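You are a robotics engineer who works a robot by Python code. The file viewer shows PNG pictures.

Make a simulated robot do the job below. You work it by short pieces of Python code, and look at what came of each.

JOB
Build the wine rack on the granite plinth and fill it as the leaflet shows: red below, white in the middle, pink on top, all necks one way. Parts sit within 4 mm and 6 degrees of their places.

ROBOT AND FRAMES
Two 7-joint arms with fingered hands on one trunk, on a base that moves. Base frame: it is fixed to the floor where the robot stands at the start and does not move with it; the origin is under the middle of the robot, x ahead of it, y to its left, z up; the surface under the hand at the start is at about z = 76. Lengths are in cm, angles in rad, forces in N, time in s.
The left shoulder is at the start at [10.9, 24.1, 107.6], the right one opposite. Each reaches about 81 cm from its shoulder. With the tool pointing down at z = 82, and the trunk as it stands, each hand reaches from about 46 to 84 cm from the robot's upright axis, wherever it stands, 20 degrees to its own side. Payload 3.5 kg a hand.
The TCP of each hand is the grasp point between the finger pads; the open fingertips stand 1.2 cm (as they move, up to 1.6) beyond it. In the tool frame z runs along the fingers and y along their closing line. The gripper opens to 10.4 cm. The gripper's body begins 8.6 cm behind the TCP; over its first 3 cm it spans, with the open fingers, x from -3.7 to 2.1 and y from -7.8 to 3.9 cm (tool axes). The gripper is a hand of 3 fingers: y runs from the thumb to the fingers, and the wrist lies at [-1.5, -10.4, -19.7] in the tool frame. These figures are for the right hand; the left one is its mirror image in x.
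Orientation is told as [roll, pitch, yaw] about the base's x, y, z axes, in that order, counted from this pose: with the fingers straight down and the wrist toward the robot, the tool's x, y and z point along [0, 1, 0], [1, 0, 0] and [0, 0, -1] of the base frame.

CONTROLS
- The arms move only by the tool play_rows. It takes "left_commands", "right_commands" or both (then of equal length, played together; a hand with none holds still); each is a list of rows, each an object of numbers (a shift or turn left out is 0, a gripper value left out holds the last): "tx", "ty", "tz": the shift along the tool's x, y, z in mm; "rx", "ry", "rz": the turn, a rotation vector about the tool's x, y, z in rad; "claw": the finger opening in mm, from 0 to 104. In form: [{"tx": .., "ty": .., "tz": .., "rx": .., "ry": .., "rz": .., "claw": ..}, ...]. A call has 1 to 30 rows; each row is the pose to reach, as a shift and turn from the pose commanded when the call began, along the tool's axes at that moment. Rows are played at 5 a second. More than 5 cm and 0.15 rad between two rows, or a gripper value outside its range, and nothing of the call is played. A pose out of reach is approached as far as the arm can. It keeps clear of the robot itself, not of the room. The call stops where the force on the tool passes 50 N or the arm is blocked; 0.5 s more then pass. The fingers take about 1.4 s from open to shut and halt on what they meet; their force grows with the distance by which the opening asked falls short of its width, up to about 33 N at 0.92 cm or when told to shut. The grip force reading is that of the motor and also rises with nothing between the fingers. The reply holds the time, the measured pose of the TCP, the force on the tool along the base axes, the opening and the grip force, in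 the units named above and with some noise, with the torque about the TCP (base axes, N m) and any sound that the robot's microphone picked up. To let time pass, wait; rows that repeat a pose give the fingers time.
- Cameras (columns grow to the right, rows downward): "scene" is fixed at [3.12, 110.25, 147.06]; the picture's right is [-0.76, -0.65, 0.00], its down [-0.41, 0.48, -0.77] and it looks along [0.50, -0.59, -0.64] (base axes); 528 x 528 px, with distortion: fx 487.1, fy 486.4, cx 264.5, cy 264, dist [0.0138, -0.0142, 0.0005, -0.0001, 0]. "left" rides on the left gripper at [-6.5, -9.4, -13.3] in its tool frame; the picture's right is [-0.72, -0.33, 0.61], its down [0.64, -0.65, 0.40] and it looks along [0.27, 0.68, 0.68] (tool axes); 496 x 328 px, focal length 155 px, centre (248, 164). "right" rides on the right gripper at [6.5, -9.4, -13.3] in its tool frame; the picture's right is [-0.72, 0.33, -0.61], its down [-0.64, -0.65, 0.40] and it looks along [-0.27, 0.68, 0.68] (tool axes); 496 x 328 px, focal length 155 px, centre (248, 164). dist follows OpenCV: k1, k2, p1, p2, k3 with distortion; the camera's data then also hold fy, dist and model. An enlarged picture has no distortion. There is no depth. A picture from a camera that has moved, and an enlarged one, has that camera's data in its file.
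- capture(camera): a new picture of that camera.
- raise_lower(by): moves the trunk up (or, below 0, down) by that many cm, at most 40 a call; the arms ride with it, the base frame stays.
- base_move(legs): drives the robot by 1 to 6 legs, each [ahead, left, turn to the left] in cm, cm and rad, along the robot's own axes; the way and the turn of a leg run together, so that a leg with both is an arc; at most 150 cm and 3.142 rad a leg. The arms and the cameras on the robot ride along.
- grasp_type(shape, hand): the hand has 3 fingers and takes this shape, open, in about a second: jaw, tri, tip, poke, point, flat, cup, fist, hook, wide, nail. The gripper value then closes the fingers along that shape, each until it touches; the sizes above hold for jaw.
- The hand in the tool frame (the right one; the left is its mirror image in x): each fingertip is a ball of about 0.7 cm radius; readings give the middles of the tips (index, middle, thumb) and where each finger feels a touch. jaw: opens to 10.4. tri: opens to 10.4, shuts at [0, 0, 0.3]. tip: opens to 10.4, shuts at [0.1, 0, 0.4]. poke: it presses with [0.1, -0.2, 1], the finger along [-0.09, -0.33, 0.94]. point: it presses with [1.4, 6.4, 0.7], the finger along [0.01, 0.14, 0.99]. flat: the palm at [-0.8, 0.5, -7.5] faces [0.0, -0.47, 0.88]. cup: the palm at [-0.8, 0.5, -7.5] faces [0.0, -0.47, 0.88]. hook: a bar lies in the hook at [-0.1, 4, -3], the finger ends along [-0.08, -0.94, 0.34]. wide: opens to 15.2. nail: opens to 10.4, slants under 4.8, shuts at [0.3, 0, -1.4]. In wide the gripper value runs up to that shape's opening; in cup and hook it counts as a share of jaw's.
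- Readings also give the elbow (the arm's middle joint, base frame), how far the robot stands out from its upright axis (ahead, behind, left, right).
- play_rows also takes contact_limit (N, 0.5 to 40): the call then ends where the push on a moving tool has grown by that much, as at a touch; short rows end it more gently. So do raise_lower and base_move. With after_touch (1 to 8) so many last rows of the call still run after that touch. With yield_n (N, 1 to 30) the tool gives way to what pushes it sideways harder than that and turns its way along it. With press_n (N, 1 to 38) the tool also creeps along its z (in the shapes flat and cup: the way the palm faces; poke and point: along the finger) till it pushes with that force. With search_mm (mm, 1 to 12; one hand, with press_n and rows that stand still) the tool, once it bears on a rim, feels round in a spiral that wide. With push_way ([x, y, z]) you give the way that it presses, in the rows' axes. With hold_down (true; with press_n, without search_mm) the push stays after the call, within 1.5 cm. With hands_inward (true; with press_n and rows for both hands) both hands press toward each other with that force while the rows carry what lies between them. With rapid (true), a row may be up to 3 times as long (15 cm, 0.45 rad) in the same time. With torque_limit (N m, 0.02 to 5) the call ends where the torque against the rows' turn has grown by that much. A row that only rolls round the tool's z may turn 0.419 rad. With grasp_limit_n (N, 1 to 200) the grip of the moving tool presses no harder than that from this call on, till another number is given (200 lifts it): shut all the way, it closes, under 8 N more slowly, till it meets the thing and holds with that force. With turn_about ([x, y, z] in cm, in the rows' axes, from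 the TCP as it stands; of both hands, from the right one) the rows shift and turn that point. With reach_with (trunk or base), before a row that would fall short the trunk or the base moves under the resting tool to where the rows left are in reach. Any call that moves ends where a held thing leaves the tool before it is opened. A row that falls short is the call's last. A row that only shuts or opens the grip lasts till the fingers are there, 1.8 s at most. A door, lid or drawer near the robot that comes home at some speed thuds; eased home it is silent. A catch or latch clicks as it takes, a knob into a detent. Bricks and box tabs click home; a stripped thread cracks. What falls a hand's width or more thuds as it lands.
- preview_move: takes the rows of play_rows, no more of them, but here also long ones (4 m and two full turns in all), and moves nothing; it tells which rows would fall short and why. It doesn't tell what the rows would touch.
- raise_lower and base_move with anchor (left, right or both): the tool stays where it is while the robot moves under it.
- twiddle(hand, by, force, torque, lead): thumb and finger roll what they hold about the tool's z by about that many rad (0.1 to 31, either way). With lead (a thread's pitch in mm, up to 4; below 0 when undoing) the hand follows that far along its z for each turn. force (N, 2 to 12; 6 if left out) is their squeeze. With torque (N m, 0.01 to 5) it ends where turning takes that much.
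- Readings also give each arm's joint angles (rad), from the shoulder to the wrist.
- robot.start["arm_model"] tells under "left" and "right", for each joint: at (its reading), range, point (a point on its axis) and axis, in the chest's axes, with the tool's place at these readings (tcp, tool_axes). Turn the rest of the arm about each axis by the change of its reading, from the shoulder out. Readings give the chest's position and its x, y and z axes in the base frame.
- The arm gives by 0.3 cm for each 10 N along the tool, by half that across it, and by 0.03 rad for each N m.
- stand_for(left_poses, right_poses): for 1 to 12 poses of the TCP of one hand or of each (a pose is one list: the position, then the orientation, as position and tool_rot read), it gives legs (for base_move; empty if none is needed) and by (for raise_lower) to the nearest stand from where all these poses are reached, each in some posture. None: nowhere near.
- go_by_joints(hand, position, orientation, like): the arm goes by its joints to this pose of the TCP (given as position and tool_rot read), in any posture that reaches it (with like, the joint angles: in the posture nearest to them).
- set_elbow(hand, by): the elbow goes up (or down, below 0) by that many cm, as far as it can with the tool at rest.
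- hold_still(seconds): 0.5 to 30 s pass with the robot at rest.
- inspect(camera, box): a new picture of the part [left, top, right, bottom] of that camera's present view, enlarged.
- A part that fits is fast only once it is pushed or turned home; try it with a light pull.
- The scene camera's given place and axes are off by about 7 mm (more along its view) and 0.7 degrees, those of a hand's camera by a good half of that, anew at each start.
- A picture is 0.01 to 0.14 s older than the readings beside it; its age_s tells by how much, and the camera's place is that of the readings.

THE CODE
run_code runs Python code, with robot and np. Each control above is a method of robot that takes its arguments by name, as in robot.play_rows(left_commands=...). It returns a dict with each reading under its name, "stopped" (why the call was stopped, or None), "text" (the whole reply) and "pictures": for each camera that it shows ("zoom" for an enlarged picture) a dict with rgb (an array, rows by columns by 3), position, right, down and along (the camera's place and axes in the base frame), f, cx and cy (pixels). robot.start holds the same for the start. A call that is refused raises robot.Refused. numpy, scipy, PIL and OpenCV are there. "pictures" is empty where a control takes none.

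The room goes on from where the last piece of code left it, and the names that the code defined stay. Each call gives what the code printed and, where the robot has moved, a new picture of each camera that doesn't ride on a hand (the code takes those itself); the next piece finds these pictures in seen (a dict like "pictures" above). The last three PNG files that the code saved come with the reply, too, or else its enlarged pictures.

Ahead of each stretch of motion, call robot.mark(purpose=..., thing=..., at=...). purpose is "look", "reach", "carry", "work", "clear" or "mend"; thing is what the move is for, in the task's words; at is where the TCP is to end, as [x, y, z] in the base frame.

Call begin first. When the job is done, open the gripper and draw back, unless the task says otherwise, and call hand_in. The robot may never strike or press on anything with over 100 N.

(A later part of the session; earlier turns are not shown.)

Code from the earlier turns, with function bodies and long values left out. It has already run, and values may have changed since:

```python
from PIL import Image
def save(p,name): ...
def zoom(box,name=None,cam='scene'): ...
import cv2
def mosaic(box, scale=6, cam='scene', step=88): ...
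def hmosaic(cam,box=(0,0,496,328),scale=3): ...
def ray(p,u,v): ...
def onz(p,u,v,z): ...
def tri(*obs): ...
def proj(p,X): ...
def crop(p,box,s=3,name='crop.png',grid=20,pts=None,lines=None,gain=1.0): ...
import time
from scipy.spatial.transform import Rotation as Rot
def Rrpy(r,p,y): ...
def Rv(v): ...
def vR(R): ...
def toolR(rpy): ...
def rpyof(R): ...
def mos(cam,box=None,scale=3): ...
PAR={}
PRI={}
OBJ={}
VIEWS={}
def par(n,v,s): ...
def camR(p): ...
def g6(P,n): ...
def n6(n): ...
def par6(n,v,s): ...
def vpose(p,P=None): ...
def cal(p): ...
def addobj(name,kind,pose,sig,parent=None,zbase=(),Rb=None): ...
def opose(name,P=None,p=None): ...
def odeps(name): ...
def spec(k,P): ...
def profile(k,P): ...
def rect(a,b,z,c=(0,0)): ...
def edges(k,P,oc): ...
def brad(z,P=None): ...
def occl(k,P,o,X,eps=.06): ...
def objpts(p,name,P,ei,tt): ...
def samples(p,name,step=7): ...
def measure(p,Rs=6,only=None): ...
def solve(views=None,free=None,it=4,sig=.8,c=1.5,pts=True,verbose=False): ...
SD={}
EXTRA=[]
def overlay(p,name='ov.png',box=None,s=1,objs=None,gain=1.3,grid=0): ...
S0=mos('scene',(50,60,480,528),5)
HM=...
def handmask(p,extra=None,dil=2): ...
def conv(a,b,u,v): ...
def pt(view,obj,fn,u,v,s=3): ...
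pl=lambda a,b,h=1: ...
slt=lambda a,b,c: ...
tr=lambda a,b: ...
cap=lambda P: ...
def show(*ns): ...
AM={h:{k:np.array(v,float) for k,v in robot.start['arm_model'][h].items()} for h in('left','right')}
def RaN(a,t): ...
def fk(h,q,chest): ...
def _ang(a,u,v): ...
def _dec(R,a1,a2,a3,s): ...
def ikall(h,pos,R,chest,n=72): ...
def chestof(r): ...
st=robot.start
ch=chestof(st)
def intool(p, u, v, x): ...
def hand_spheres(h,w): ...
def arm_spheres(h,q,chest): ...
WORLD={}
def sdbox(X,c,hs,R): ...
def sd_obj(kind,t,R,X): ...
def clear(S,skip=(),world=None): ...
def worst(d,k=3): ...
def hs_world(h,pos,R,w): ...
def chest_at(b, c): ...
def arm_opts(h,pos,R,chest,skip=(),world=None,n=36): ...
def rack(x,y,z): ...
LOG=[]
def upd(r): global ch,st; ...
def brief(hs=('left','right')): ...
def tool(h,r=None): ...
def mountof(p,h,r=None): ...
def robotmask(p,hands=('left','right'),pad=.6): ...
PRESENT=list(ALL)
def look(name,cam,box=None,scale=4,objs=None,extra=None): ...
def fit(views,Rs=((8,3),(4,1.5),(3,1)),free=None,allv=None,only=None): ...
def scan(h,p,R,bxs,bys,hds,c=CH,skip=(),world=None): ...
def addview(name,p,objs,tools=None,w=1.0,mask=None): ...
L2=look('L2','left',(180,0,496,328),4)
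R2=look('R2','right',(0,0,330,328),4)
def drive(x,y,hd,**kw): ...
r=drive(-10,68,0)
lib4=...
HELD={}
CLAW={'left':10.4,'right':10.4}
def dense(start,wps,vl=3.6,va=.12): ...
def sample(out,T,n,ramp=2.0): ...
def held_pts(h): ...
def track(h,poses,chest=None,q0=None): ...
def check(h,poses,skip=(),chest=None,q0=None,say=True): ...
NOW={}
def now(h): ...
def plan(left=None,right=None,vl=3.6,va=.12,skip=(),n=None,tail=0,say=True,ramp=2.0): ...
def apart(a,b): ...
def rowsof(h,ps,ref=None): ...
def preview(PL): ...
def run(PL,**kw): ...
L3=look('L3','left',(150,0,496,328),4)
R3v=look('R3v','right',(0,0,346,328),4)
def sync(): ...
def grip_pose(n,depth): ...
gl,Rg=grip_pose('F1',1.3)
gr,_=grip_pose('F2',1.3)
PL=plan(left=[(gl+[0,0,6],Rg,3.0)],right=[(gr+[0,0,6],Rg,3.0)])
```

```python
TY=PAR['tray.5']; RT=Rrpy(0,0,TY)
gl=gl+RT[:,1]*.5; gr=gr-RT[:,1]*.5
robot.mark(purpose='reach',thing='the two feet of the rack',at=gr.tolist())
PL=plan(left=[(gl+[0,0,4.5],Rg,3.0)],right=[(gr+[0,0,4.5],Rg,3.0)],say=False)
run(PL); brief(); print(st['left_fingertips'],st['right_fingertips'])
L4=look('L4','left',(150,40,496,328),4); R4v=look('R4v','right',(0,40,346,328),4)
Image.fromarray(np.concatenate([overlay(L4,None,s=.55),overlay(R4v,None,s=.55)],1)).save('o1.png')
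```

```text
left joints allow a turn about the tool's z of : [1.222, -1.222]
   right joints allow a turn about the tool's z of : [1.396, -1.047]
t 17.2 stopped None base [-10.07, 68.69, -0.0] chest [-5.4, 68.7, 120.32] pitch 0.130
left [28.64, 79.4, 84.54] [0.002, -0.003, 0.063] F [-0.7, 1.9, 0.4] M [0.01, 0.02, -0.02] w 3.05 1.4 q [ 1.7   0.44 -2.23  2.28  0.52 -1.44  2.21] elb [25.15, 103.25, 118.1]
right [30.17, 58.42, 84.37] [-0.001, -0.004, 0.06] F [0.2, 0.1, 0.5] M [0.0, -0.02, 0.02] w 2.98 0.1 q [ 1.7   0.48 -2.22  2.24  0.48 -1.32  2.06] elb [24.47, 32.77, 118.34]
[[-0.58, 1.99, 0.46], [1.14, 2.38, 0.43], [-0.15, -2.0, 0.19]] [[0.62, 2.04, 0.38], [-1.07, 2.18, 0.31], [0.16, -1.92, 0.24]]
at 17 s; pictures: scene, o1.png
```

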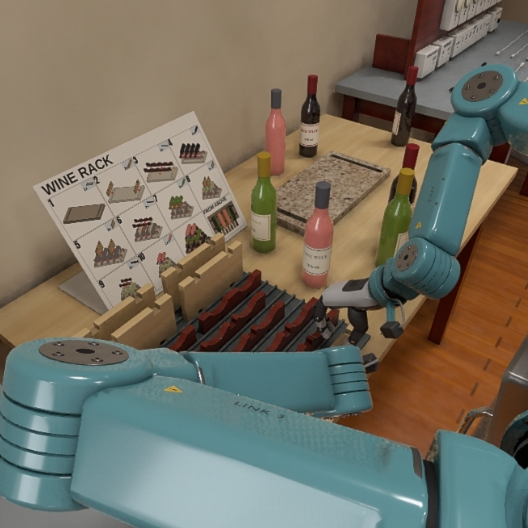

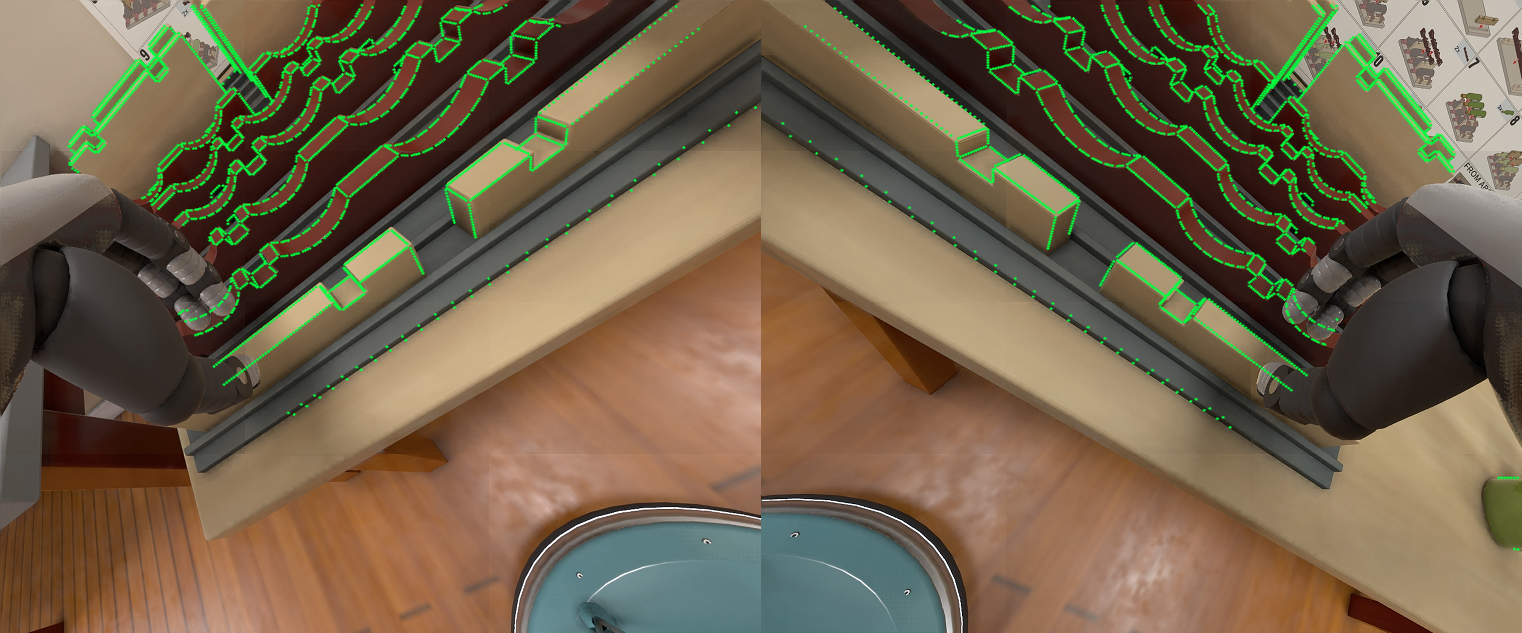

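```python
HM_open=HM.copy()
HM_shut=np.array([(496,160),(455,158),(440,142),(400,136),(346,122),(309,121),(288,129),(260,144),(244,162),(228,180),(222,200),(222,215),(228,224),(250,233),(265,238),(292,228),(328,210),(340,238),(360,262),(400,292),(424,300),(424,328),(496,328)],float)
HM=HM_shut
for p in (L4,R4v): p['mask']=handmask(p)|robotmask(p,[h for h in AM if h!=p['cam']])
fit(['L4','R4v'],Rs=((10,4),(5,2),(3,1)))
show('zt','th','nw','camscene','camleft','camright','tray','plinth','vL4','vR4v')
def tipview(p,h,r,box,s=3):
    q=cal(p); t,R=p['tools'].get(h) or tool(h,r); o0,Rc=p['position'],p['R']
    im=crop(p,box,s,None,grid=0,gain=1.5); m=np.array([6.53 if h=='right' else -6.53,-9.42,-13.28]); Rm=R.T@Rc; c=g6(PAR,'cam'+h)
    for f in r[h+'_fingertips']:
        C=(Rm@Rv(c[3:])).T@(np.array(f)-m-Rm@c[:3]); uv=np.array([p['cx'],p['cy']])+p['f']*C[:2]/C[2]
        cv2.circle(im,(int((uv[0]-box[0])*s),int((uv[1]-box[1])*s)),int(.7*p['f']/C[2]*s),(0,255,0),1)
    return im
a=np.concatenate([tipview(L4,'left',st,(280,460,520,780)),tipview(R4v,'right',st,(870,460,1110,780))],1)
Image.fromarray(a).save('o1.png')
for v in VIEWS.values():
    if v['cam']!='scene' and v['tools']:
        t,R=v['tools'][v['cam']]; print(v['name'],R.T@(v['position']-t),np.array2string(vR(R.T@v['R']),precision=4))
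```

```text
S0 4078 med 0.46; L0 1475 med 0.35; R0 833 med 0.51; S1 1533 med 0.54; L1 1499 med 0.34; R1 1005 med 0.37; L2 954 med 0.38; R2 704 med 0.28; L3 2112 med 0.40; R3v 2193 med 0.42; L4 1709 med 0.44; R4v 1730 med 0.45; 
zt 76.459±0.242; th 1.370±0.002; nw 1.562±0.003; 
 camscene [ 0.87 -0.57  0.09] [-0.0043 -0.0033 -0.0055] sd [0.234 0.22  0.257 0.    0.001 0.   ]
 camleft [-0.23  0.4   0.36] [-0.0062  0.0006 -0.0049] sd [0.224 0.221 0.258 0.001 0.001 0.001]
 camright [ 0.16 -0.1   0.61] [ 0.0021  0.0048 -0.0029] sd [0.219 0.22  0.263 0.001 0.001 0.001]
 tray [46.06 69.72  0.  ] [0.     0.     0.0654] sd [0.245 0.226 0.    0.    0.    0.001]
 plinth [65.89 10.77  0.  ] [0.     0.     0.0651] sd [0.247 0.228 0.    0.    0.    0.001]
 vL4 [-0.03  0.08 -0.01] [ 0.0005 -0.0011  0.0003] sd [0.031 0.036 0.034 0.001 0.001 0.001]
 vR4v [-0.03 -0.08  0.05] [-0.0007  0.0002  0.    ] sd [0.039 0.036 0.033 0.001 0.001 0.001]
L1 [ -6.55  -9.33 -13.25] [-0.675  -0.8362 -2.3473]
R1 [  6.71  -9.53 -13.35] [-0.6785  0.838   2.3469]
L2 [ -6.68  -9.51 -13.23] [-0.6796 -0.8342 -2.3462]
R2 [  6.54  -9.5  -13.02] [-0.6781  0.8385  2.3445]
L3 [ -6.48  -9.53 -13.3 ] [-0.6799 -0.8368 -2.3475]
R3v [  6.49  -9.53 -13.2 ] [-0.6784  0.8358  2.3474]
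L4 [ -6.7   -9.32 -13.24] [-0.6799 -0.8346 -2.3487]
R4v [  6.49  -9.61 -13.35] [-0.6794  0.8362  2.3451]
at 17 s; pictures: o1.png
```

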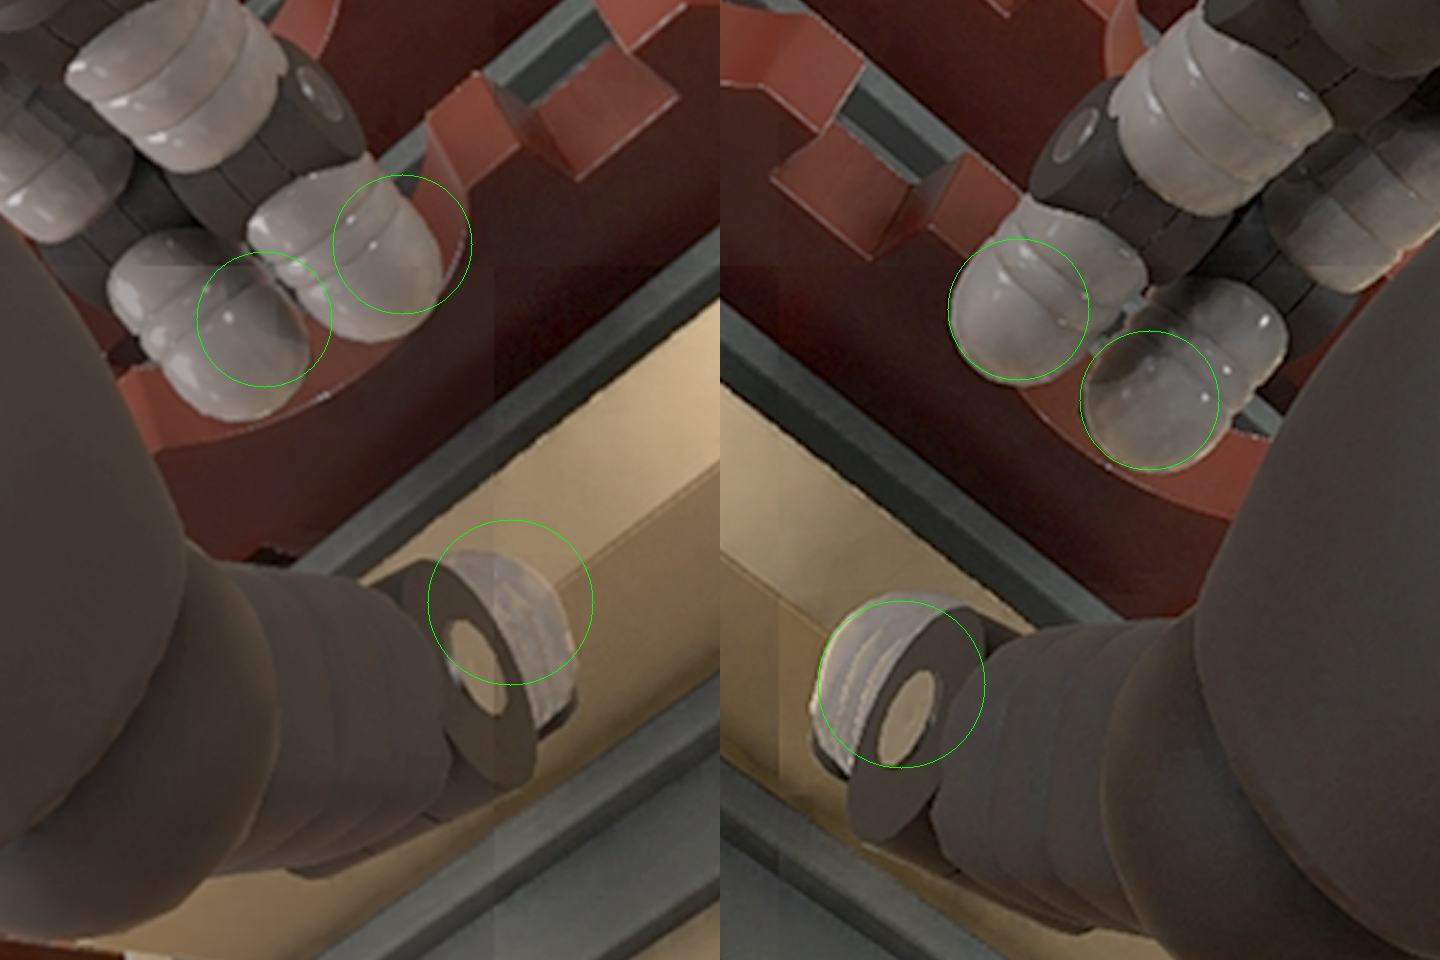

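```python
a=np.concatenate([tipview(L2,'left',L2['st'],(140,570,300,730),4),tipview(R2,'right',R2['st'],(960,570,1120,730),4)],1)
b=np.concatenate([tipview(L2,'left',L2['st'],(310,940,470,1100),4),tipview(R2,'right',R2['st'],(790,940,950,1100),4)],1)
Image.fromarray(np.concatenate([a,b])).save('o1.png'); print(L2['st']['left_fingertips'],R2['st']['right_fingertips'])
```

```text
[[-0.64, 5.85, 0.32], [1.23, 5.9, 0.41], [-0.02, -5.83, 0.19]] [[0.69, 5.75, 0.28], [-1.06, 5.88, 0.44], [-0.04, -5.88, 0.23]]
at 17 s; pictures: o1.png
```

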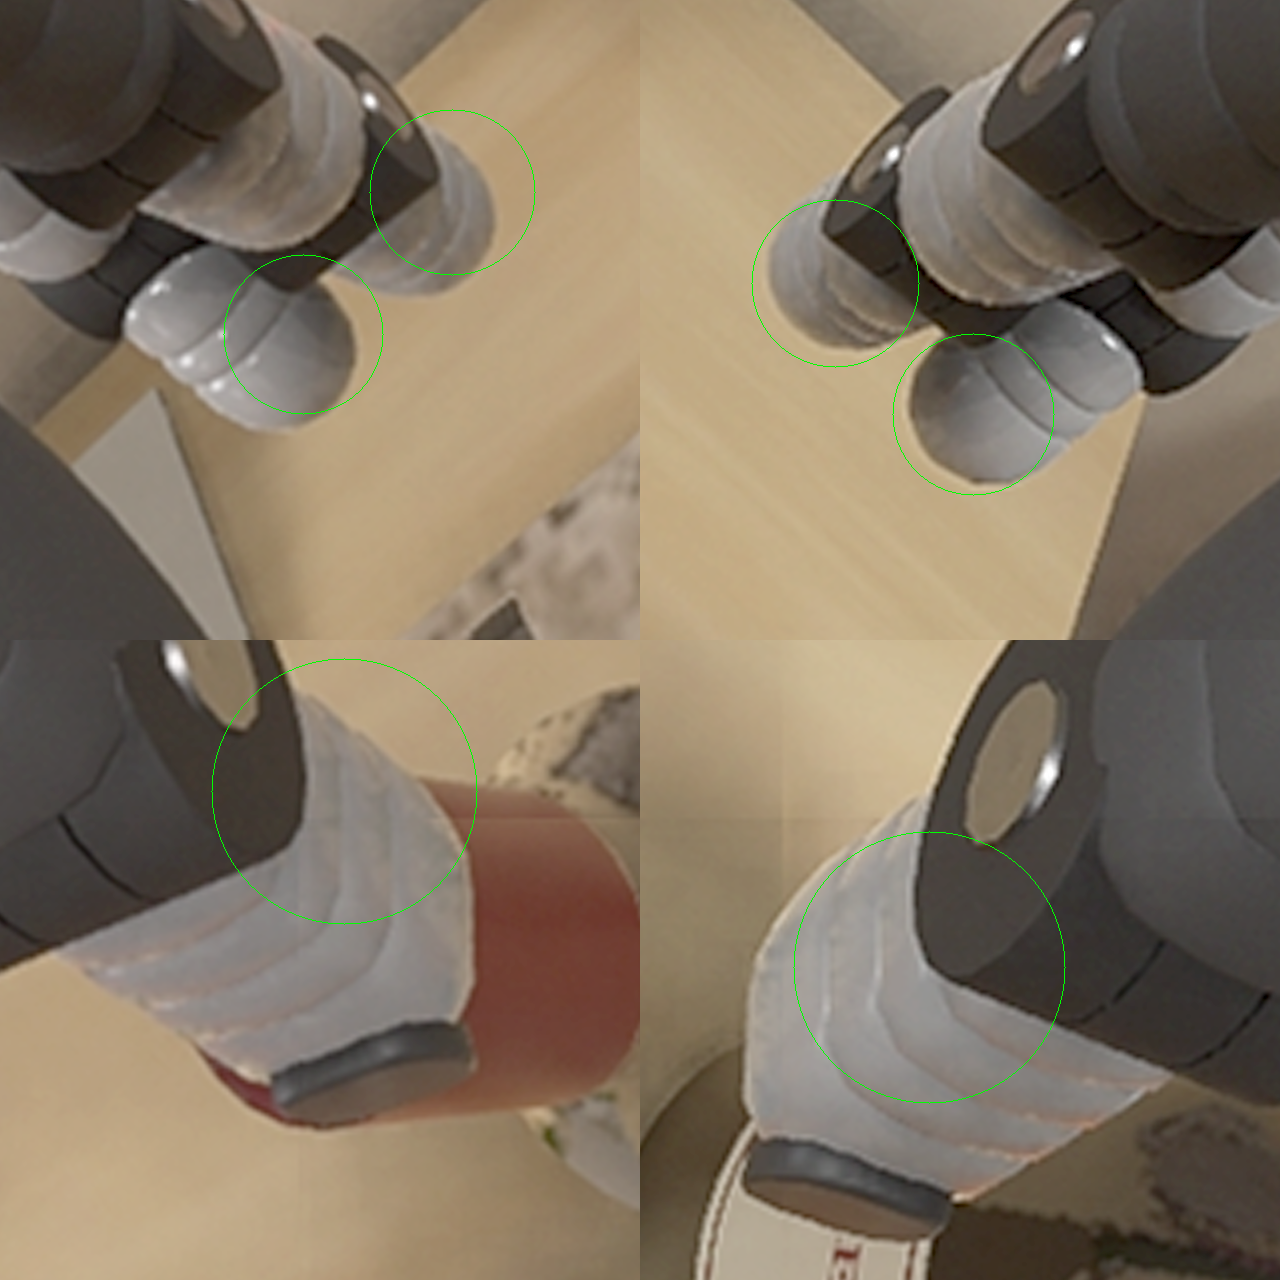

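```python
MT0={'right':np.array([6.56,-9.47,-13.25]),'left':np.array([-6.56,-9.47,-13.25])}
MR0={'right':Rv([-.6787,.8364,2.3467]),'left':Rv([-.6787,-.8364,-2.3467])}
EXTRA.clear(); TIPS=[]
def addtip(p,h,f,u,v,s):
    f=np.array(f)
    def fn(P):
        c=g6(P,'cam'+h); C=(MR0[h]@Rv(c[3:])).T@(f-MT0[h]-MR0[h]@c[:3]); return np.array([p['cx'],p['cy']])+p['f']*C[:2]/C[2]-[u,v]
    EXTRA.append((fn,n6('cam'+h),np.ones(2)/s,50)); TIPS.append(fn)
fl,fr=st['left_fingertips'],st['right_fingertips']
for f,(x,y),s in zip(fl,[(370,273),(232,353),(497,632)],(3,3,4)): addtip(L4,'left',f,280+x/3,460+y/3,s)
for f,(x,y),s in zip(fr,[(1019,313),(1150,403),(895,678)],(3,3,4)): addtip(R4v,'right',f,870+(x-720)/3,460+y/3,s)
fl,fr=L2['st']['left_fingertips'],R2['st']['right_fingertips']
addtip(L2,'left',fl[0],140+415/4,570+215/4,3);addtip(L2,'left',fl[1],140+278/4,570+353/4,3);addtip(L2,'left',fl[2],310+338/4,940+(905-640)/4,8)
addtip(R2,'right',fr[0],960+210/4,570+268/4,3);addtip(R2,'right',fr[1],960+348/4,570+405/4,3);addtip(R2,'right',fr[2],790+245/4,940+(1015-640)/4,8)
solve(it=3,c=1,pts=False,verbose=True)
show('zt','camscene','camleft','camright','tray','plinth'); print(np.array([f(PAR) for f in TIPS]).round(0).tolist())
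sync(); print(grip_pose('F1',1.3)[0],grip_pose('F2',1.3)[0])
```

```text
S0 4078 med 0.46; L0 1475 med 0.35; R0 833 med 0.50; S1 1533 med 0.53; L1 1499 med 0.34; R1 1005 med 0.36; L2 954 med 0.37; R2 704 med 0.28; L3 2112 med 0.40; R3v 2193 med 0.42; L4 1709 med 0.43; R4v 1730 med 0.43; 
zt 76.172±0.081; 
 camscene [ 0.72 -0.56  0.52] [-0.0043 -0.0032 -0.0054] sd [0.081 0.053 0.085 0.    0.001 0.   ]
 camleft [-0.04  0.2   0.73] [-0.006   0.0007 -0.0048] sd [0.04  0.036 0.085 0.001 0.001 0.001]
 camright [ 0.21 -0.08  1.06] [ 0.002   0.0048 -0.0029] sd [0.039 0.036 0.085 0.001 0.001 0.001]
 tray [46.39 69.57  0.  ] [0.     0.     0.0653] sd [0.07  0.046 0.    0.    0.    0.001]
 plinth [66.22 10.61  0.  ] [0.    0.    0.065] sd [0.072 0.047 0.    0.    0.    0.001]
[[2.0, -1.0], [2.0, -2.0], [-4.0, 3.0], [-0.0, -2.0], [1.0, -0.0], [1.0, 6.0], [2.0, 0.0], [-2.0, 1.0], [-8.0, -9.0], [-3.0, 0.0], [-2.0, -0.0], [8.0, -3.0]]
[29.32 78.48 79.78] [30.62 58.53 79.78]
at 17 s; pictures: none, as the robot has not moved
```

```python
def toolest(h,cap=True):
    """best estimate of the present tool pose: reading and camera data averaged"""
    t,R=tool(h); p=robot.capture(camera=h)['pictures'][h]; R2=camR(p)@MR0[h].T; t2=np.array(p['position'])-R2@MT0[h]
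    return (t+t2)/2,R@Rv(vR(R.T@R2)/2)
def toolfromview(p):
    o,Rc=vpose(p); h=p['cam']; c=g6(PAR,'cam'+h); Rn=Rc@Rv(c[3:]).T; R=Rn@MR0[h].T
    return o-Rn@c[:3]-R@MT0[h],R
def setnow(h,t,R): NOW[h]=(t,R,LOG[-1])
for p in (L4,R4v): 
    t,R=toolfromview(p); setnow(p['cam'],t,R); print(t,rpyof(R)*100,tool(p['cam'])[0])
TY=PAR['tray.5']; RT=Rrpy(0,0,TY)
gl,Rg=grip_pose('F1',1.2); gr,_=grip_pose('F2',1.2); gl=gl+RT[:,1]*.5; gr=gr-RT[:,1]*.5
PL=plan(left=[(gl,Rg,3.0)],right=[(gr,Rg,3.0)],vl=1.5,skip=())
for h in PL: PL[h].append((*PL[h][-1][:2],0.))
run(PL); brief(); print({k:v for k,v in st.items() if 'finger' in k or 'touch' in k})
```

```text
[28.72 79.36 84.53] [ 0.31 -0.28  6.52] [28.64 79.4  84.54]
[30.11 58.39 84.46] [-0.24 -0.38  6.05] [30.17 58.42 84.37]
left 5 rows | fingers L1 0.3@4 F1 0.6@2 tray 1.2@4 | hand F1 5.7@4 L1 6.1@4 L2 8.5@4 | arm F1 16.1@4 tray 18.6@4 L1 18.7@4
   unreachable [] min margin 0.25 end q [ 1.58  0.4  -2.26  2.15  0.43 -1.39  2.22] elbow [ 24.85 102.45 114.89]
right 5 rows | fingers L1 0.3@4 F2 0.6@2 tray 1.2@4 | hand F2 5.7@4 L1 6.1@4 L2 8.5@4 | arm W2 13.5@4 F2 16.1@4 P2 18.0@4
   unreachable [] min margin 0.27 end q [ 1.62  0.45 -2.29  2.12  0.38 -1.24  2.1 ] elbow [ 24.42  33.51 115.96]
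   hands apart 3.5
   left joints allow a turn about the tool's z of : [6.283, -1.396]
   right joints allow a turn about the tool's z of : [1.571, -6.283]
t 19.9 stopped None base [-10.06, 68.69, -0.0] chest [-5.34, 68.61, 120.28] pitch 0.131
left [29.48, 78.76, 79.87] [-0.002, 0.003, 0.066] F [1.2, -0.4, 0.8] M [-0.01, -0.05, -0.05] w 0.81 32.5 q [ 1.55  0.43 -2.22  2.14  0.42 -1.4   2.17] elb [24.77, 103.29, 113.92]
right [30.7, 58.0, 79.93] [0.007, 0.002, 0.067] F [0.8, -1.0, 0.5] M [0.01, -0.05, -0.05] w 0.99 32.6 q [ 1.56  0.5  -2.21  2.13  0.36 -1.27  2.02] elb [23.74, 32.08, 114.25]
{'left_fingertips': [[-0.1, 0.92, 0.32], [1.08, 0.85, 0.42], [0.26, -1.48, 0.3]], 'left_touch': [[0.03, 0.51, 0.35], [0.93, 0.66, 0.39], [0.18, -1.03, 0.35]], 'right_fingertips': [[0.56, 1.02, 0.41], [-1.13, 1.13, 0.34], [0.01, -1.29, 0.25]], 'right_touch': [[0.72, 0.61, 0.33], [-1.13, 0.59, 0.37], [-0.04, -0.92, 0.17]]}
at 20 s; pictures: scene
```

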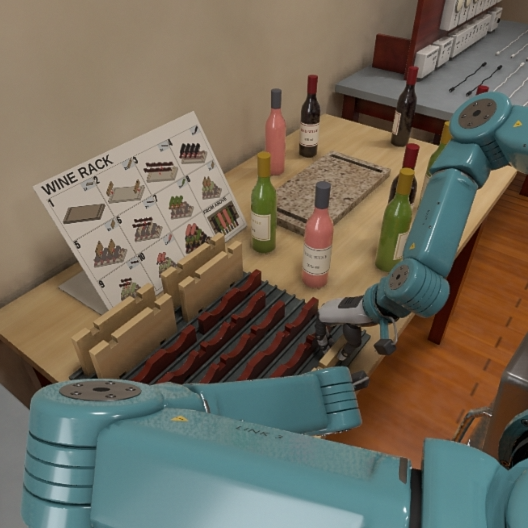

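```python
def fitview_tools(p):
    # own hand's pose from the camera data, so that held things are tied to the camera
    h=p['cam']; R=camR(p)@MR0[h].T; p['tools'][h]=(p['position']-R@MT0[h],R)
_look=look
def look(name,cam,box=None,scale=4,objs=None,extra=None):
    p=_look(name,cam,box,scale,objs,extra)
    if cam!='scene': fitview_tools(p)
    return p
CNT=[0]
def hold(h,n,sig=(.4,.4,.4,.05,.05,.05)):
    """a new held instance of n, starting from where n is now"""
    k=OBJ[n]['kind']; CNT[0]+=1; nm=n[:2]+'h%d'%CNT[0]
    if OBJ[n]['parent']==h: t,R=opose(n)
    else: tp,Rp=now(h)[:2]; t,R=opose(n); t,R=Rp.T@(t-tp),Rp.T@R
    addobj(nm,k,[*t,0,0,0],sig,parent=h,Rb=R); PRESENT[PRESENT.index(n)]=nm; HELD[h]=(nm,k,t,R); sync(); return nm
def heldupd():
    for h,(nm,k,_,_) in list(HELD.items()):
        t,R=opose(nm); HELD[h]=(nm,k,t,R)
        if k=='B': print(h,nm,'base',t,'axis',np.round(R[:,2],3))
        else: print(h,nm,'t',t,'long',np.array2string(R[:,0],precision=3),'up',np.array2string(R[:,2],precision=3),'sd',np.array2string(np.array([SD.get(x,0) for x in n6(nm)]),precision=3))
for h in AM: setnow(h,*toolest(h))
hold('left','F1'); hold('right','F2'); heldupd()
L5=look('L5','left',(150,40,496,328),4); R5=look('R5','right',(0,40,346,328),4)
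fit(['L5','R5'],Rs=((14,5),(7,2.5),(3,1))); heldupd(); show('vL5','vR5')
Image.fromarray(np.concatenate([overlay(L5,None,box=(150,200,1000,950),s=.9),overlay(R5,None,box=(384,200,1234,950),s=.9)],1)).save('o1.png')
```

```text
left F1h1 t [-0.34 -0.21  2.92] long [ 1.    -0.001 -0.002] up [-0.002 -0.004 -1.   ] sd [0 0 0 0 0 0]
right F2h2 t [ 0.5  -0.03  2.98] long [1.    0.002 0.006] up [ 0.006 -0.001 -1.   ] sd [0 0 0 0 0 0]
S0 4078 med 0.48; L0 1475 med 0.36; R0 833 med 0.50; S1 1533 med 0.55; L1 1499 med 0.34; R1 1005 med 0.37; L2 954 med 0.37; R2 704 med 0.27; L3 2112 med 0.41; R3v 2193 med 0.43; L4 1709 med 0.43; R4v 1730 med 0.43; L5 1506 med 0.46; R5 1488 med 0.40; 
left F1h1 t [-0.18 -0.23  2.85] long [ 1.    -0.002 -0.001] up [-0.001 -0.027 -1.   ] sd [0.034 0.057 0.065 0.005 0.002 0.002]
right F2h2 t [ 0.57 -0.06  2.89] long [1.    0.002 0.007] up [ 0.007 -0.055 -0.998] sd [0.034 0.056 0.066 0.004 0.002 0.002]

 vL5 [ 0.02  0.04 -0.03] [-0.0001  0.0007  0.0003] sd [0.018 0.018 0.026 0.001 0.001 0.001]
 vR5 [ 0.08  0.02 -0.03] [-0.0003 -0.0007 -0.0004] sd [0.019 0.017 0.025 0.001 0.001 0.001]
at 20 s; pictures: o1.png
```

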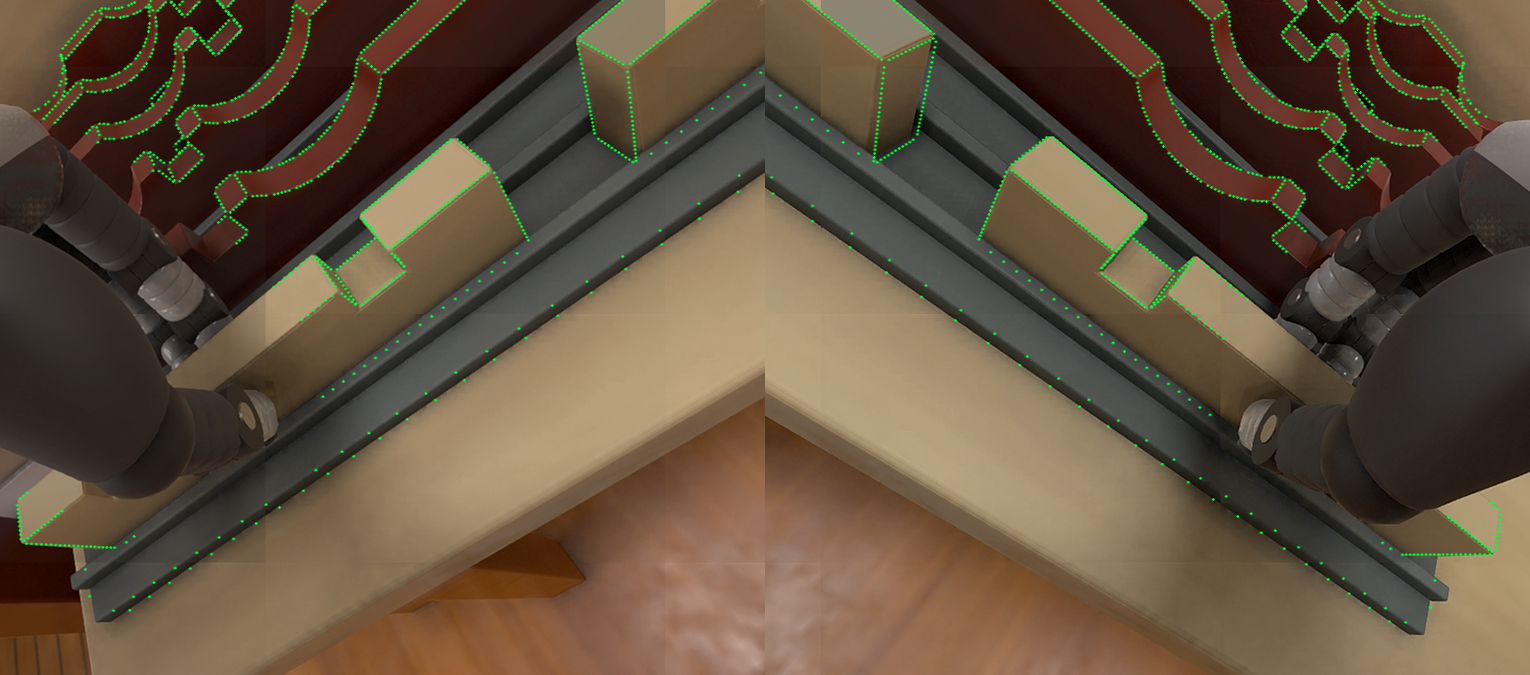

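```python
def rel2world(b,p,R):
    Rb=Rrpy(0,0,b[2]); return np.array([b[0],b[1],0])+Rb@np.asarray(p,float),Rb@R
def world2rel(b,p,R):
    Rb=Rrpy(0,0,b[2]); return Rb.T@(np.asarray(p,float)-[b[0],b[1],0]),Rb.T@R
def base(): return st['robot x, y, heading']
def chrel(): 
    b=base(); p,R=world2rel(b,*ch); return p[0],p[2],float(np.arcsin(-R[2,0]))
def for_obj(h,t,R):
    """tool pose that puts the held thing at t,R"""
    _,_,th,Rh=HELD[h]; Rt=R@Rh.T; return t-Rt@th,Rt
def rackpose(x,y,z,yaw):
    t,R=opose('plinth'); p=t+R@[x,y,0]; p[2]=z; return p,R@Rrpy(0,0,yaw)
def check_drive(poses,b0,b1,qs=None,n=12):
    """poses: hand -> (p,R,claw) in the world at b0"""
    c=chrel()
    for h,(p,R,w) in poses.items():
        pr,Rr=world2rel(b0,p,R); best={}
        for t in np.linspace(0,1,n):
            b=np.array(b0)*(1-t)+np.array(b1)*t; p1,R1=rel2world(b,pr,Rr); S=hs_world(h,p1,R1,w)[0]
            if h in HELD: X=held_pts(h); X[:,:3]=X[:,:3]@R1.T+p1; S=np.r_[S,X]
            S=np.r_[S,arm_spheres(h,(qs or {}).get(h,st[h+'_joint angles']),chest_at(b,c))]
            for k,v in clear(S).items(): best[k]=min(best.get(k,99),v)
        print('  drive',h,worst(best),'ends at',p1)
def emu(h,start,wps,b,q0,skip=(),vl=3.6):
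    d=dense(start,wps,vl); ps=sample(*d,int(np.ceil(d[1][-1]+1.6))); r,qs=check(h,ps,skip,chest_at(b,chrel()),q0); return ps[-1],[q for q in qs if q][-1][0]
for p in (L5,R5): setnow(p['cam'],*toolfromview(p))
cS=cal(S0); sc=dict(cS,f=487.1,cx=264.5,cy=264)
for q in [(490,400),(467,428),(505,372)]:
    o,d=ray(sc,*q); o=o-[-10,68.7,0]; t=-(o[:2]@d[:2])/(d[:2]@d[:2]); print('body',o+t*d)
zp=PAR['zt']+PAR['hp']; b0=base()
tR=for_obj('right',*rackpose(0,2*PAR['P'],zp+1.2,np.pi)); tL=for_obj('left',*rackpose(0,-2*PAR['P'],zp+1.2,0))
print(tR[0],rpyof(tR[1]),tL[0],rpyof(tL[1]))
A=(12,14,.35);B=(12,10,-.28)
cr=rel2world(b0,[50,-10,107],toolR([0,0,1.25])); cl=rel2world(b0,[50,20,107],toolR([0,0,-1.2]))
PL=plan(left=[(now('left')[0]+[0,0,9],now('left')[1],0,6),(*cl,0)],right=[(now('right')[0]+[0,0,9],now('right')[1],0,6),(*cr,0)],skip=['tray']); preview(PL)
qe={h:track(h,PL[h])[-1][0] for h in PL}
check_drive({h:PL[h][-1] for h in PL},b0,A,qe)
s=(*rel2world(A,*world2rel(b0,*cr)),0); emu('right',s,[(tR[0]+[0,0,22],tR[1],0,8),(*tR,0)],A,qe['right'])
s=(*rel2world(B,*world2rel(b0,*cl)),0); emu('left',s,[(tL[0]+[0,0,22],tL[1],0,8),(*tL,0)],B,qe['left']);
```

```text
body [ 14.93   0.69 101.98]
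body [15.73  1.05 96.07]
body [ 14.86   0.66 106.86]
[65.67 27.85 82.6 ] [0.01 0.06 1.64] [67.51 -6.63 82.57] [-0.    0.03 -1.51]
left 14 rows | fingers L1 1.4@0 table 4.0@0 L2 5.4@0 | hand L1 7.4@0 L2 9.4@0 tray 10.6@0 | held table 2.2@0 L1 3.4@0 L2 8.0@1 | arm L1 19.7@0 tray 19.9@0 table 20.4@0
   unreachable [] min margin 0.16 end q [ 2.11  0.96 -1.9   1.74  2.13 -0.97 -0.57] elbow [ 15.12 115.69 126.89]
right 14 rows | fingers L1 1.6@0 table 4.0@0 L2 5.6@0 | hand L1 7.5@0 L2 9.6@0 tray 10.7@0 | held table 2.2@0 L1 3.4@0 L2 8.1@1 | arm W2 12.9@0 P2 18.4@0 L1 19.8@0
   unreachable [] min margin 0.21 end q [ 2.12  0.69 -1.92  1.72  2.11 -0.84 -0.4 ] elbow [ 19.76  27.3  129.2 ]
   hands apart 3.2
   preview: ['every row is in reach']
  drive left P2:4.3 W1:13.7 U3:17.5 ends at [ 52.11  49.93 107.  ]
  drive right P2:3.8 W1:4.4 W2:11.2 ends at [ 62.4   21.75 107.  ]
right 10 rows | fingers plinth 2.9@9 W1 4.4@8 table 5.2@9 | hand W1 4.9@9 plinth 10.9@9 leaflet 11.0@9 | held plinth 1.2@9 table 3.5@9 leaflet 7.0@9 | arm W3 12.2@9 P1 13.0@9 W1 15.3@9
   unreachable [] min margin 0.53 end q [ 1.6   0.33 -2.04  1.19  2.13 -0.58 -0.76] elbow [ 56.41  -3.27 115.9 ]
left 14 rows | fingers plinth 2.9@13 table 5.2@13 R2 11.3@13 | hand R2 10.2@13 plinth 10.9@13 P1 10.9@13 | held plinth 1.2@13 table 3.5@13 R2 5.4@9 | arm W2 10.2@13 P1 11.5@13 R2 11.9@13
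   unreachable [] min margin 0.56 end q [ 1.48  0.15 -1.84  0.93  1.97 -0.66 -0.67] elbow [ 53.8   24.97 112.67]
at 20 s; pictures: scene
```

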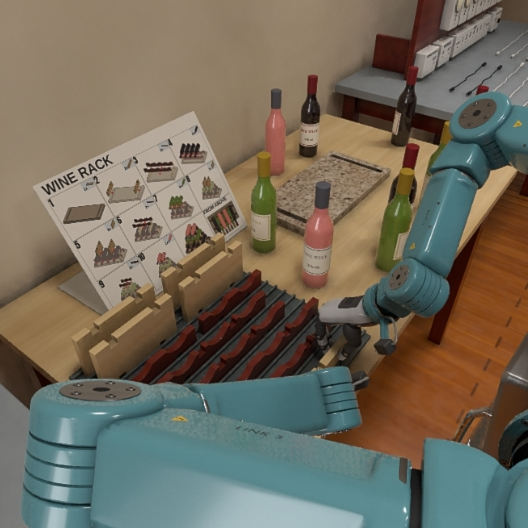

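```python
A=(9,17,.38)
cr=rel2world(b0,[52,-10,108.5],toolR([0,0,1.25])); cl=rel2world(b0,[50,20,108.5],toolR([0,0,-1.2]))
PL=plan(left=[(now('left')[0]+[0,0,10],now('left')[1],0,6),(*cl,0)],right=[(now('right')[0]+[0,0,10],now('right')[1],0,6),(*cr,0)],skip=['tray'],say=False)
robot.mark(purpose='carry',thing='the two feet of the rack',at=tR[0].tolist())
run(PL); brief()
if not st['stopped'] and min(st['left_position'][2],st['right_position'][2])>107:
    drive(*A); brief()
```

```text
left joints allow a turn about the tool's z of : [2.443, -3.665]
   right joints allow a turn about the tool's z of : [3.491, -1.396]
t 23.5 stopped None base [-10.07, 68.69, -0.0] chest [-5.39, 68.57, 120.36] pitch 0.129
left [39.72, 88.69, 108.65] [-0.005, -0.005, -1.194] F [0.6, 0.7, -1.8] M [0.02, 0.01, -0.02] w 0.5 33.1 q [ 2.15  0.95 -1.91  1.73  2.15 -0.99 -0.56] elb [14.95, 115.56, 127.89]
right [41.95, 58.89, 108.3] [0.006, 0.002, 1.251] F [-0.7, -0.5, -1.0] M [0.01, -0.03, -0.02] w 0.7 33.1 q [ 2.05  0.66 -1.82  1.6   2.1  -0.94 -0.44] elb [20.74, 28.36, 128.22]
t 26.8 stopped None base [8.65, 17.63, 0.381] chest [12.89, 19.42, 120.48] pitch 0.129
left [47.38, 54.87, 108.6] [-0.002, -0.005, -0.82] F [0.4, -0.5, -0.1] M [-0.01, 0.0, -0.03] w 0.5 32.9 q [ 2.14  0.95 -1.91  1.73  2.16 -0.99 -0.56] elb [14.42, 70.46, 127.72]
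right [60.55, 27.76, 108.25] [0.003, 0.002, 1.632] F [0.5, -0.3, -1.0] M [-0.01, 0.01, 0.01] w 0.7 32.6 q [ 2.05  0.66 -1.82  1.6   2.1  -0.93 -0.44] elb [52.21, -8.2, 128.44]
at 27 s; pictures: scene
```

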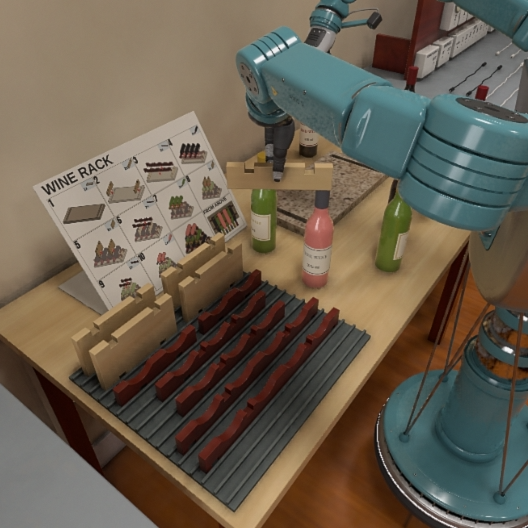

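```python
print({k:v for k,v in st.items() if 'finger' in k or 'touch' in k})
for h in AM: hold(h,HELD[h][0],sig=(.6,.6,.6,.2,.1,.1))
L6=look('L6','left',(150,40,496,328),4); R6=look('R6','right',(0,40,346,328),4)
Image.fromarray(np.concatenate([overlay(L6,None,box=(150,200,1000,950),s=.9),overlay(R6,None,box=(384,200,1234,950),s=.9)],1)).save('o1.png')
p=zoom([215,110,345,240],'o2.png')
```

```text
{'left_fingertips': [[-0.66, 0.84, 0.38], [1.0, 1.0, 0.36], [-0.04, -1.34, 0.29]], 'left_touch': [[-0.65, 0.51, 0.43], [0.97, 0.63, 0.4], [0.01, -0.98, 0.32]], 'right_fingertips': [[0.5, 1.01, 0.44], [-1.04, 1.07, 0.38], [0.01, -1.29, 0.25]], 'right_touch': [[0.54, 0.6, 0.41], [-0.96, 0.62, 0.36], [0.04, -0.88, 0.32]]}
at 27 s; pictures: o1.png, o2.png
```

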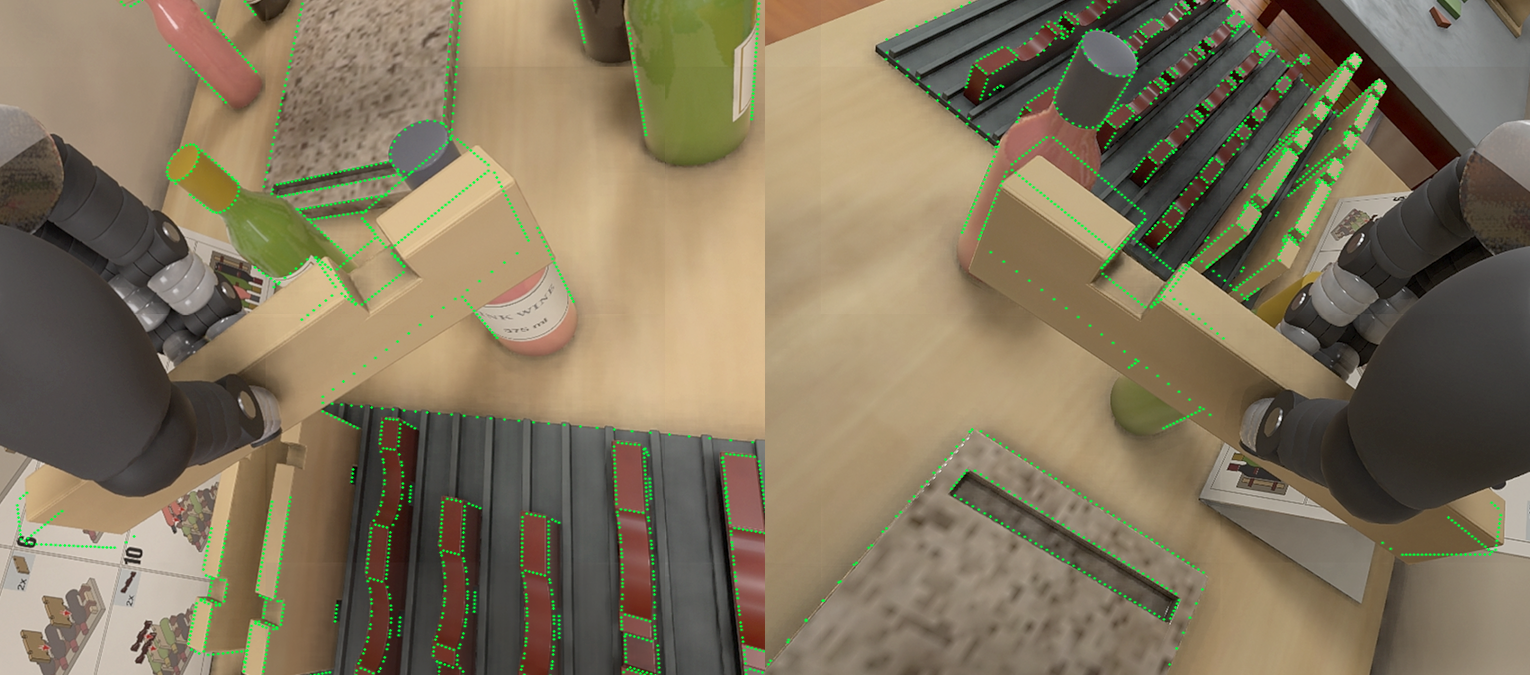

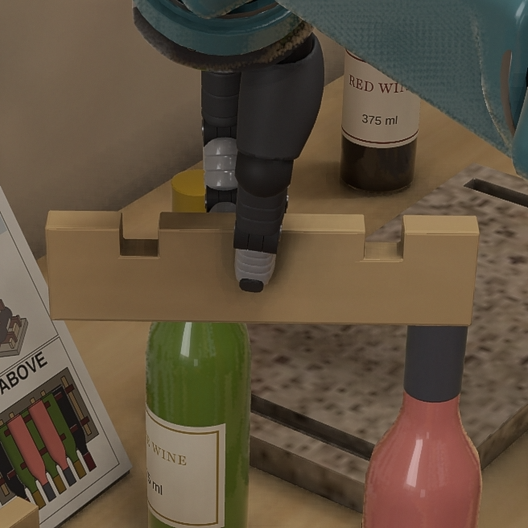

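```python
def score(views,n):
    s=0;N=0
    for v in views:
        p=VIEWS[v]; measure(p,2,[n]); ei=samples(p,n)[0]; N+=len(ei); m=p['meas'].get(n)
        if m is None: continue
        r=((objpts(p,n,PAR,m['ei'],m['tt'])[1]-m['q'])*m['N']).sum(1); s+=np.exp(-.5*(r/.8)**2).sum()
    return s/max(N,1)
def acquire(views,n,tries=14,rot=(.1,.05,.05),tr=.2,piv=None,seed=0):
    rng=np.random.default_rng(seed); v0=g6(PAR,n); best=None; fr=lambda d:d.startswith(n+'.')
    keep={v:VIEWS[v]['meas'] for v in views}; ex=list(EXTRA); EXTRA.clear(); on=np.array([PRI[x][1]>0 for x in n6(n)])
    for v in views: VIEWS[v]['meas']={}
    piv=(np.zeros(3) if OBJ[n]['parent'] in AM else v0[:3]) if piv is None else piv
    for k in range(tries):
        D=Rv(rng.normal(size=3)*rot*(k>0)*on[3:]); t=piv+D@(v0[:3]-piv)+rng.normal(size=3)*tr*(k>0)*on[:3]
        for x,val in zip(n6(n),[*t,*Rot.from_matrix(D@Rrpy(*v0[3:])).as_euler('xyz')]): PAR[x]=float(val)
        for R_,c in((26,8),(14,4),(7,2),(3,1)):
            for v in views: measure(VIEWS[v],R_,[n])
            if any(n in VIEWS[v]['meas'] for v in views): solve(views=views,free=fr,it=2,c=c,pts=False)
        s=score(views,n)
        if best is None or s>best[0]: best=(s,g6(PAR,n))
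        if s>.8: break
    for x,val in zip(n6(n),best[1]): PAR[x]=float(val)
    for v in views: VIEWS[v]['meas']=keep[v]
    EXTRA.extend(ex); print('acquired',n,'score %.2f'%best[0],'tries',k+1)
t=time.time()
acquire(['L6'],HELD['left'][0]); acquire(['R6'],HELD['right'][0]); print(time.time()-t)
fit(['L6','R6'],Rs=((7,2.5),(4,1.5),(3,1))); heldupd(); show('zt','camleft','camright','plinth','vL6','vR6','sl','sw','th','Lb'); print(time.time()-t)
Image.fromarray(np.concatenate([overlay(L6,None,box=(150,200,1000,950),s=.9),overlay(R6,None,box=(384,200,1234,950),s=.9)],1)).save('o1.png')
```

```text
acquired F1h3 score 0.65 tries 14
acquired F2h4 score 0.59 tries 14
2.9304885864257812
S0 4078 med 0.47; L0 1475 med 0.35; R0 833 med 0.51; S1 1533 med 0.56; L1 1499 med 0.34; R1 1005 med 0.38; L2 954 med 0.36; R2 704 med 0.28; L3 2112 med 0.42; R3v 2193 med 0.43; L4 1709 med 0.43; R4v 1730 med 0.43; L5 1506 med 0.46; R5 1488 med 0.39; L6 1830 med 0.49; R6 1368 med 0.42; 
left F1h3 t [-0.33 -0.34  3.04] long [0.998 0.068 0.002] up [ 0.001  0.023 -1.   ] sd [0.018 0.032 0.048 0.004 0.001 0.001]
right F2h4 t [ 0.54 -0.45  2.97] long [ 0.999 -0.032  0.041] up [ 0.042  0.041 -0.998] sd [0.018 0.03  0.047 0.004 0.002 0.002]
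zt 76.139±0.050; 
 camleft [-0.08  0.19  0.83] [-0.0055  0.0006 -0.0048] sd [0.03  0.024 0.048 0.001 0.001 0.001]
 camright [ 0.15 -0.12  1.11] [ 0.0015  0.0044 -0.0033] sd [0.03  0.024 0.046 0.001 0.001 0.001]
 plinth [66.3  10.65  0.  ] [0.     0.     0.0648] sd [0.031 0.029 0.    0.    0.    0.001]
 vL6 [ 0.05  0.06 -0.14] [-0.0012 -0.0004 -0.0007] sd [0.025 0.027 0.019 0.001 0.001 0.001]
 vR6 [ 0.02 -0.02  0.1 ] [-0.0008  0.001  -0.0004] sd [0.028 0.033 0.025 0.001 0.001 0.001]sl 17.149±0.020; sw 1.687±0.011; th 1.374±0.001; Lb 16.973±0.009; 
20.2111554145813
at 27 s; pictures: o1.png
```

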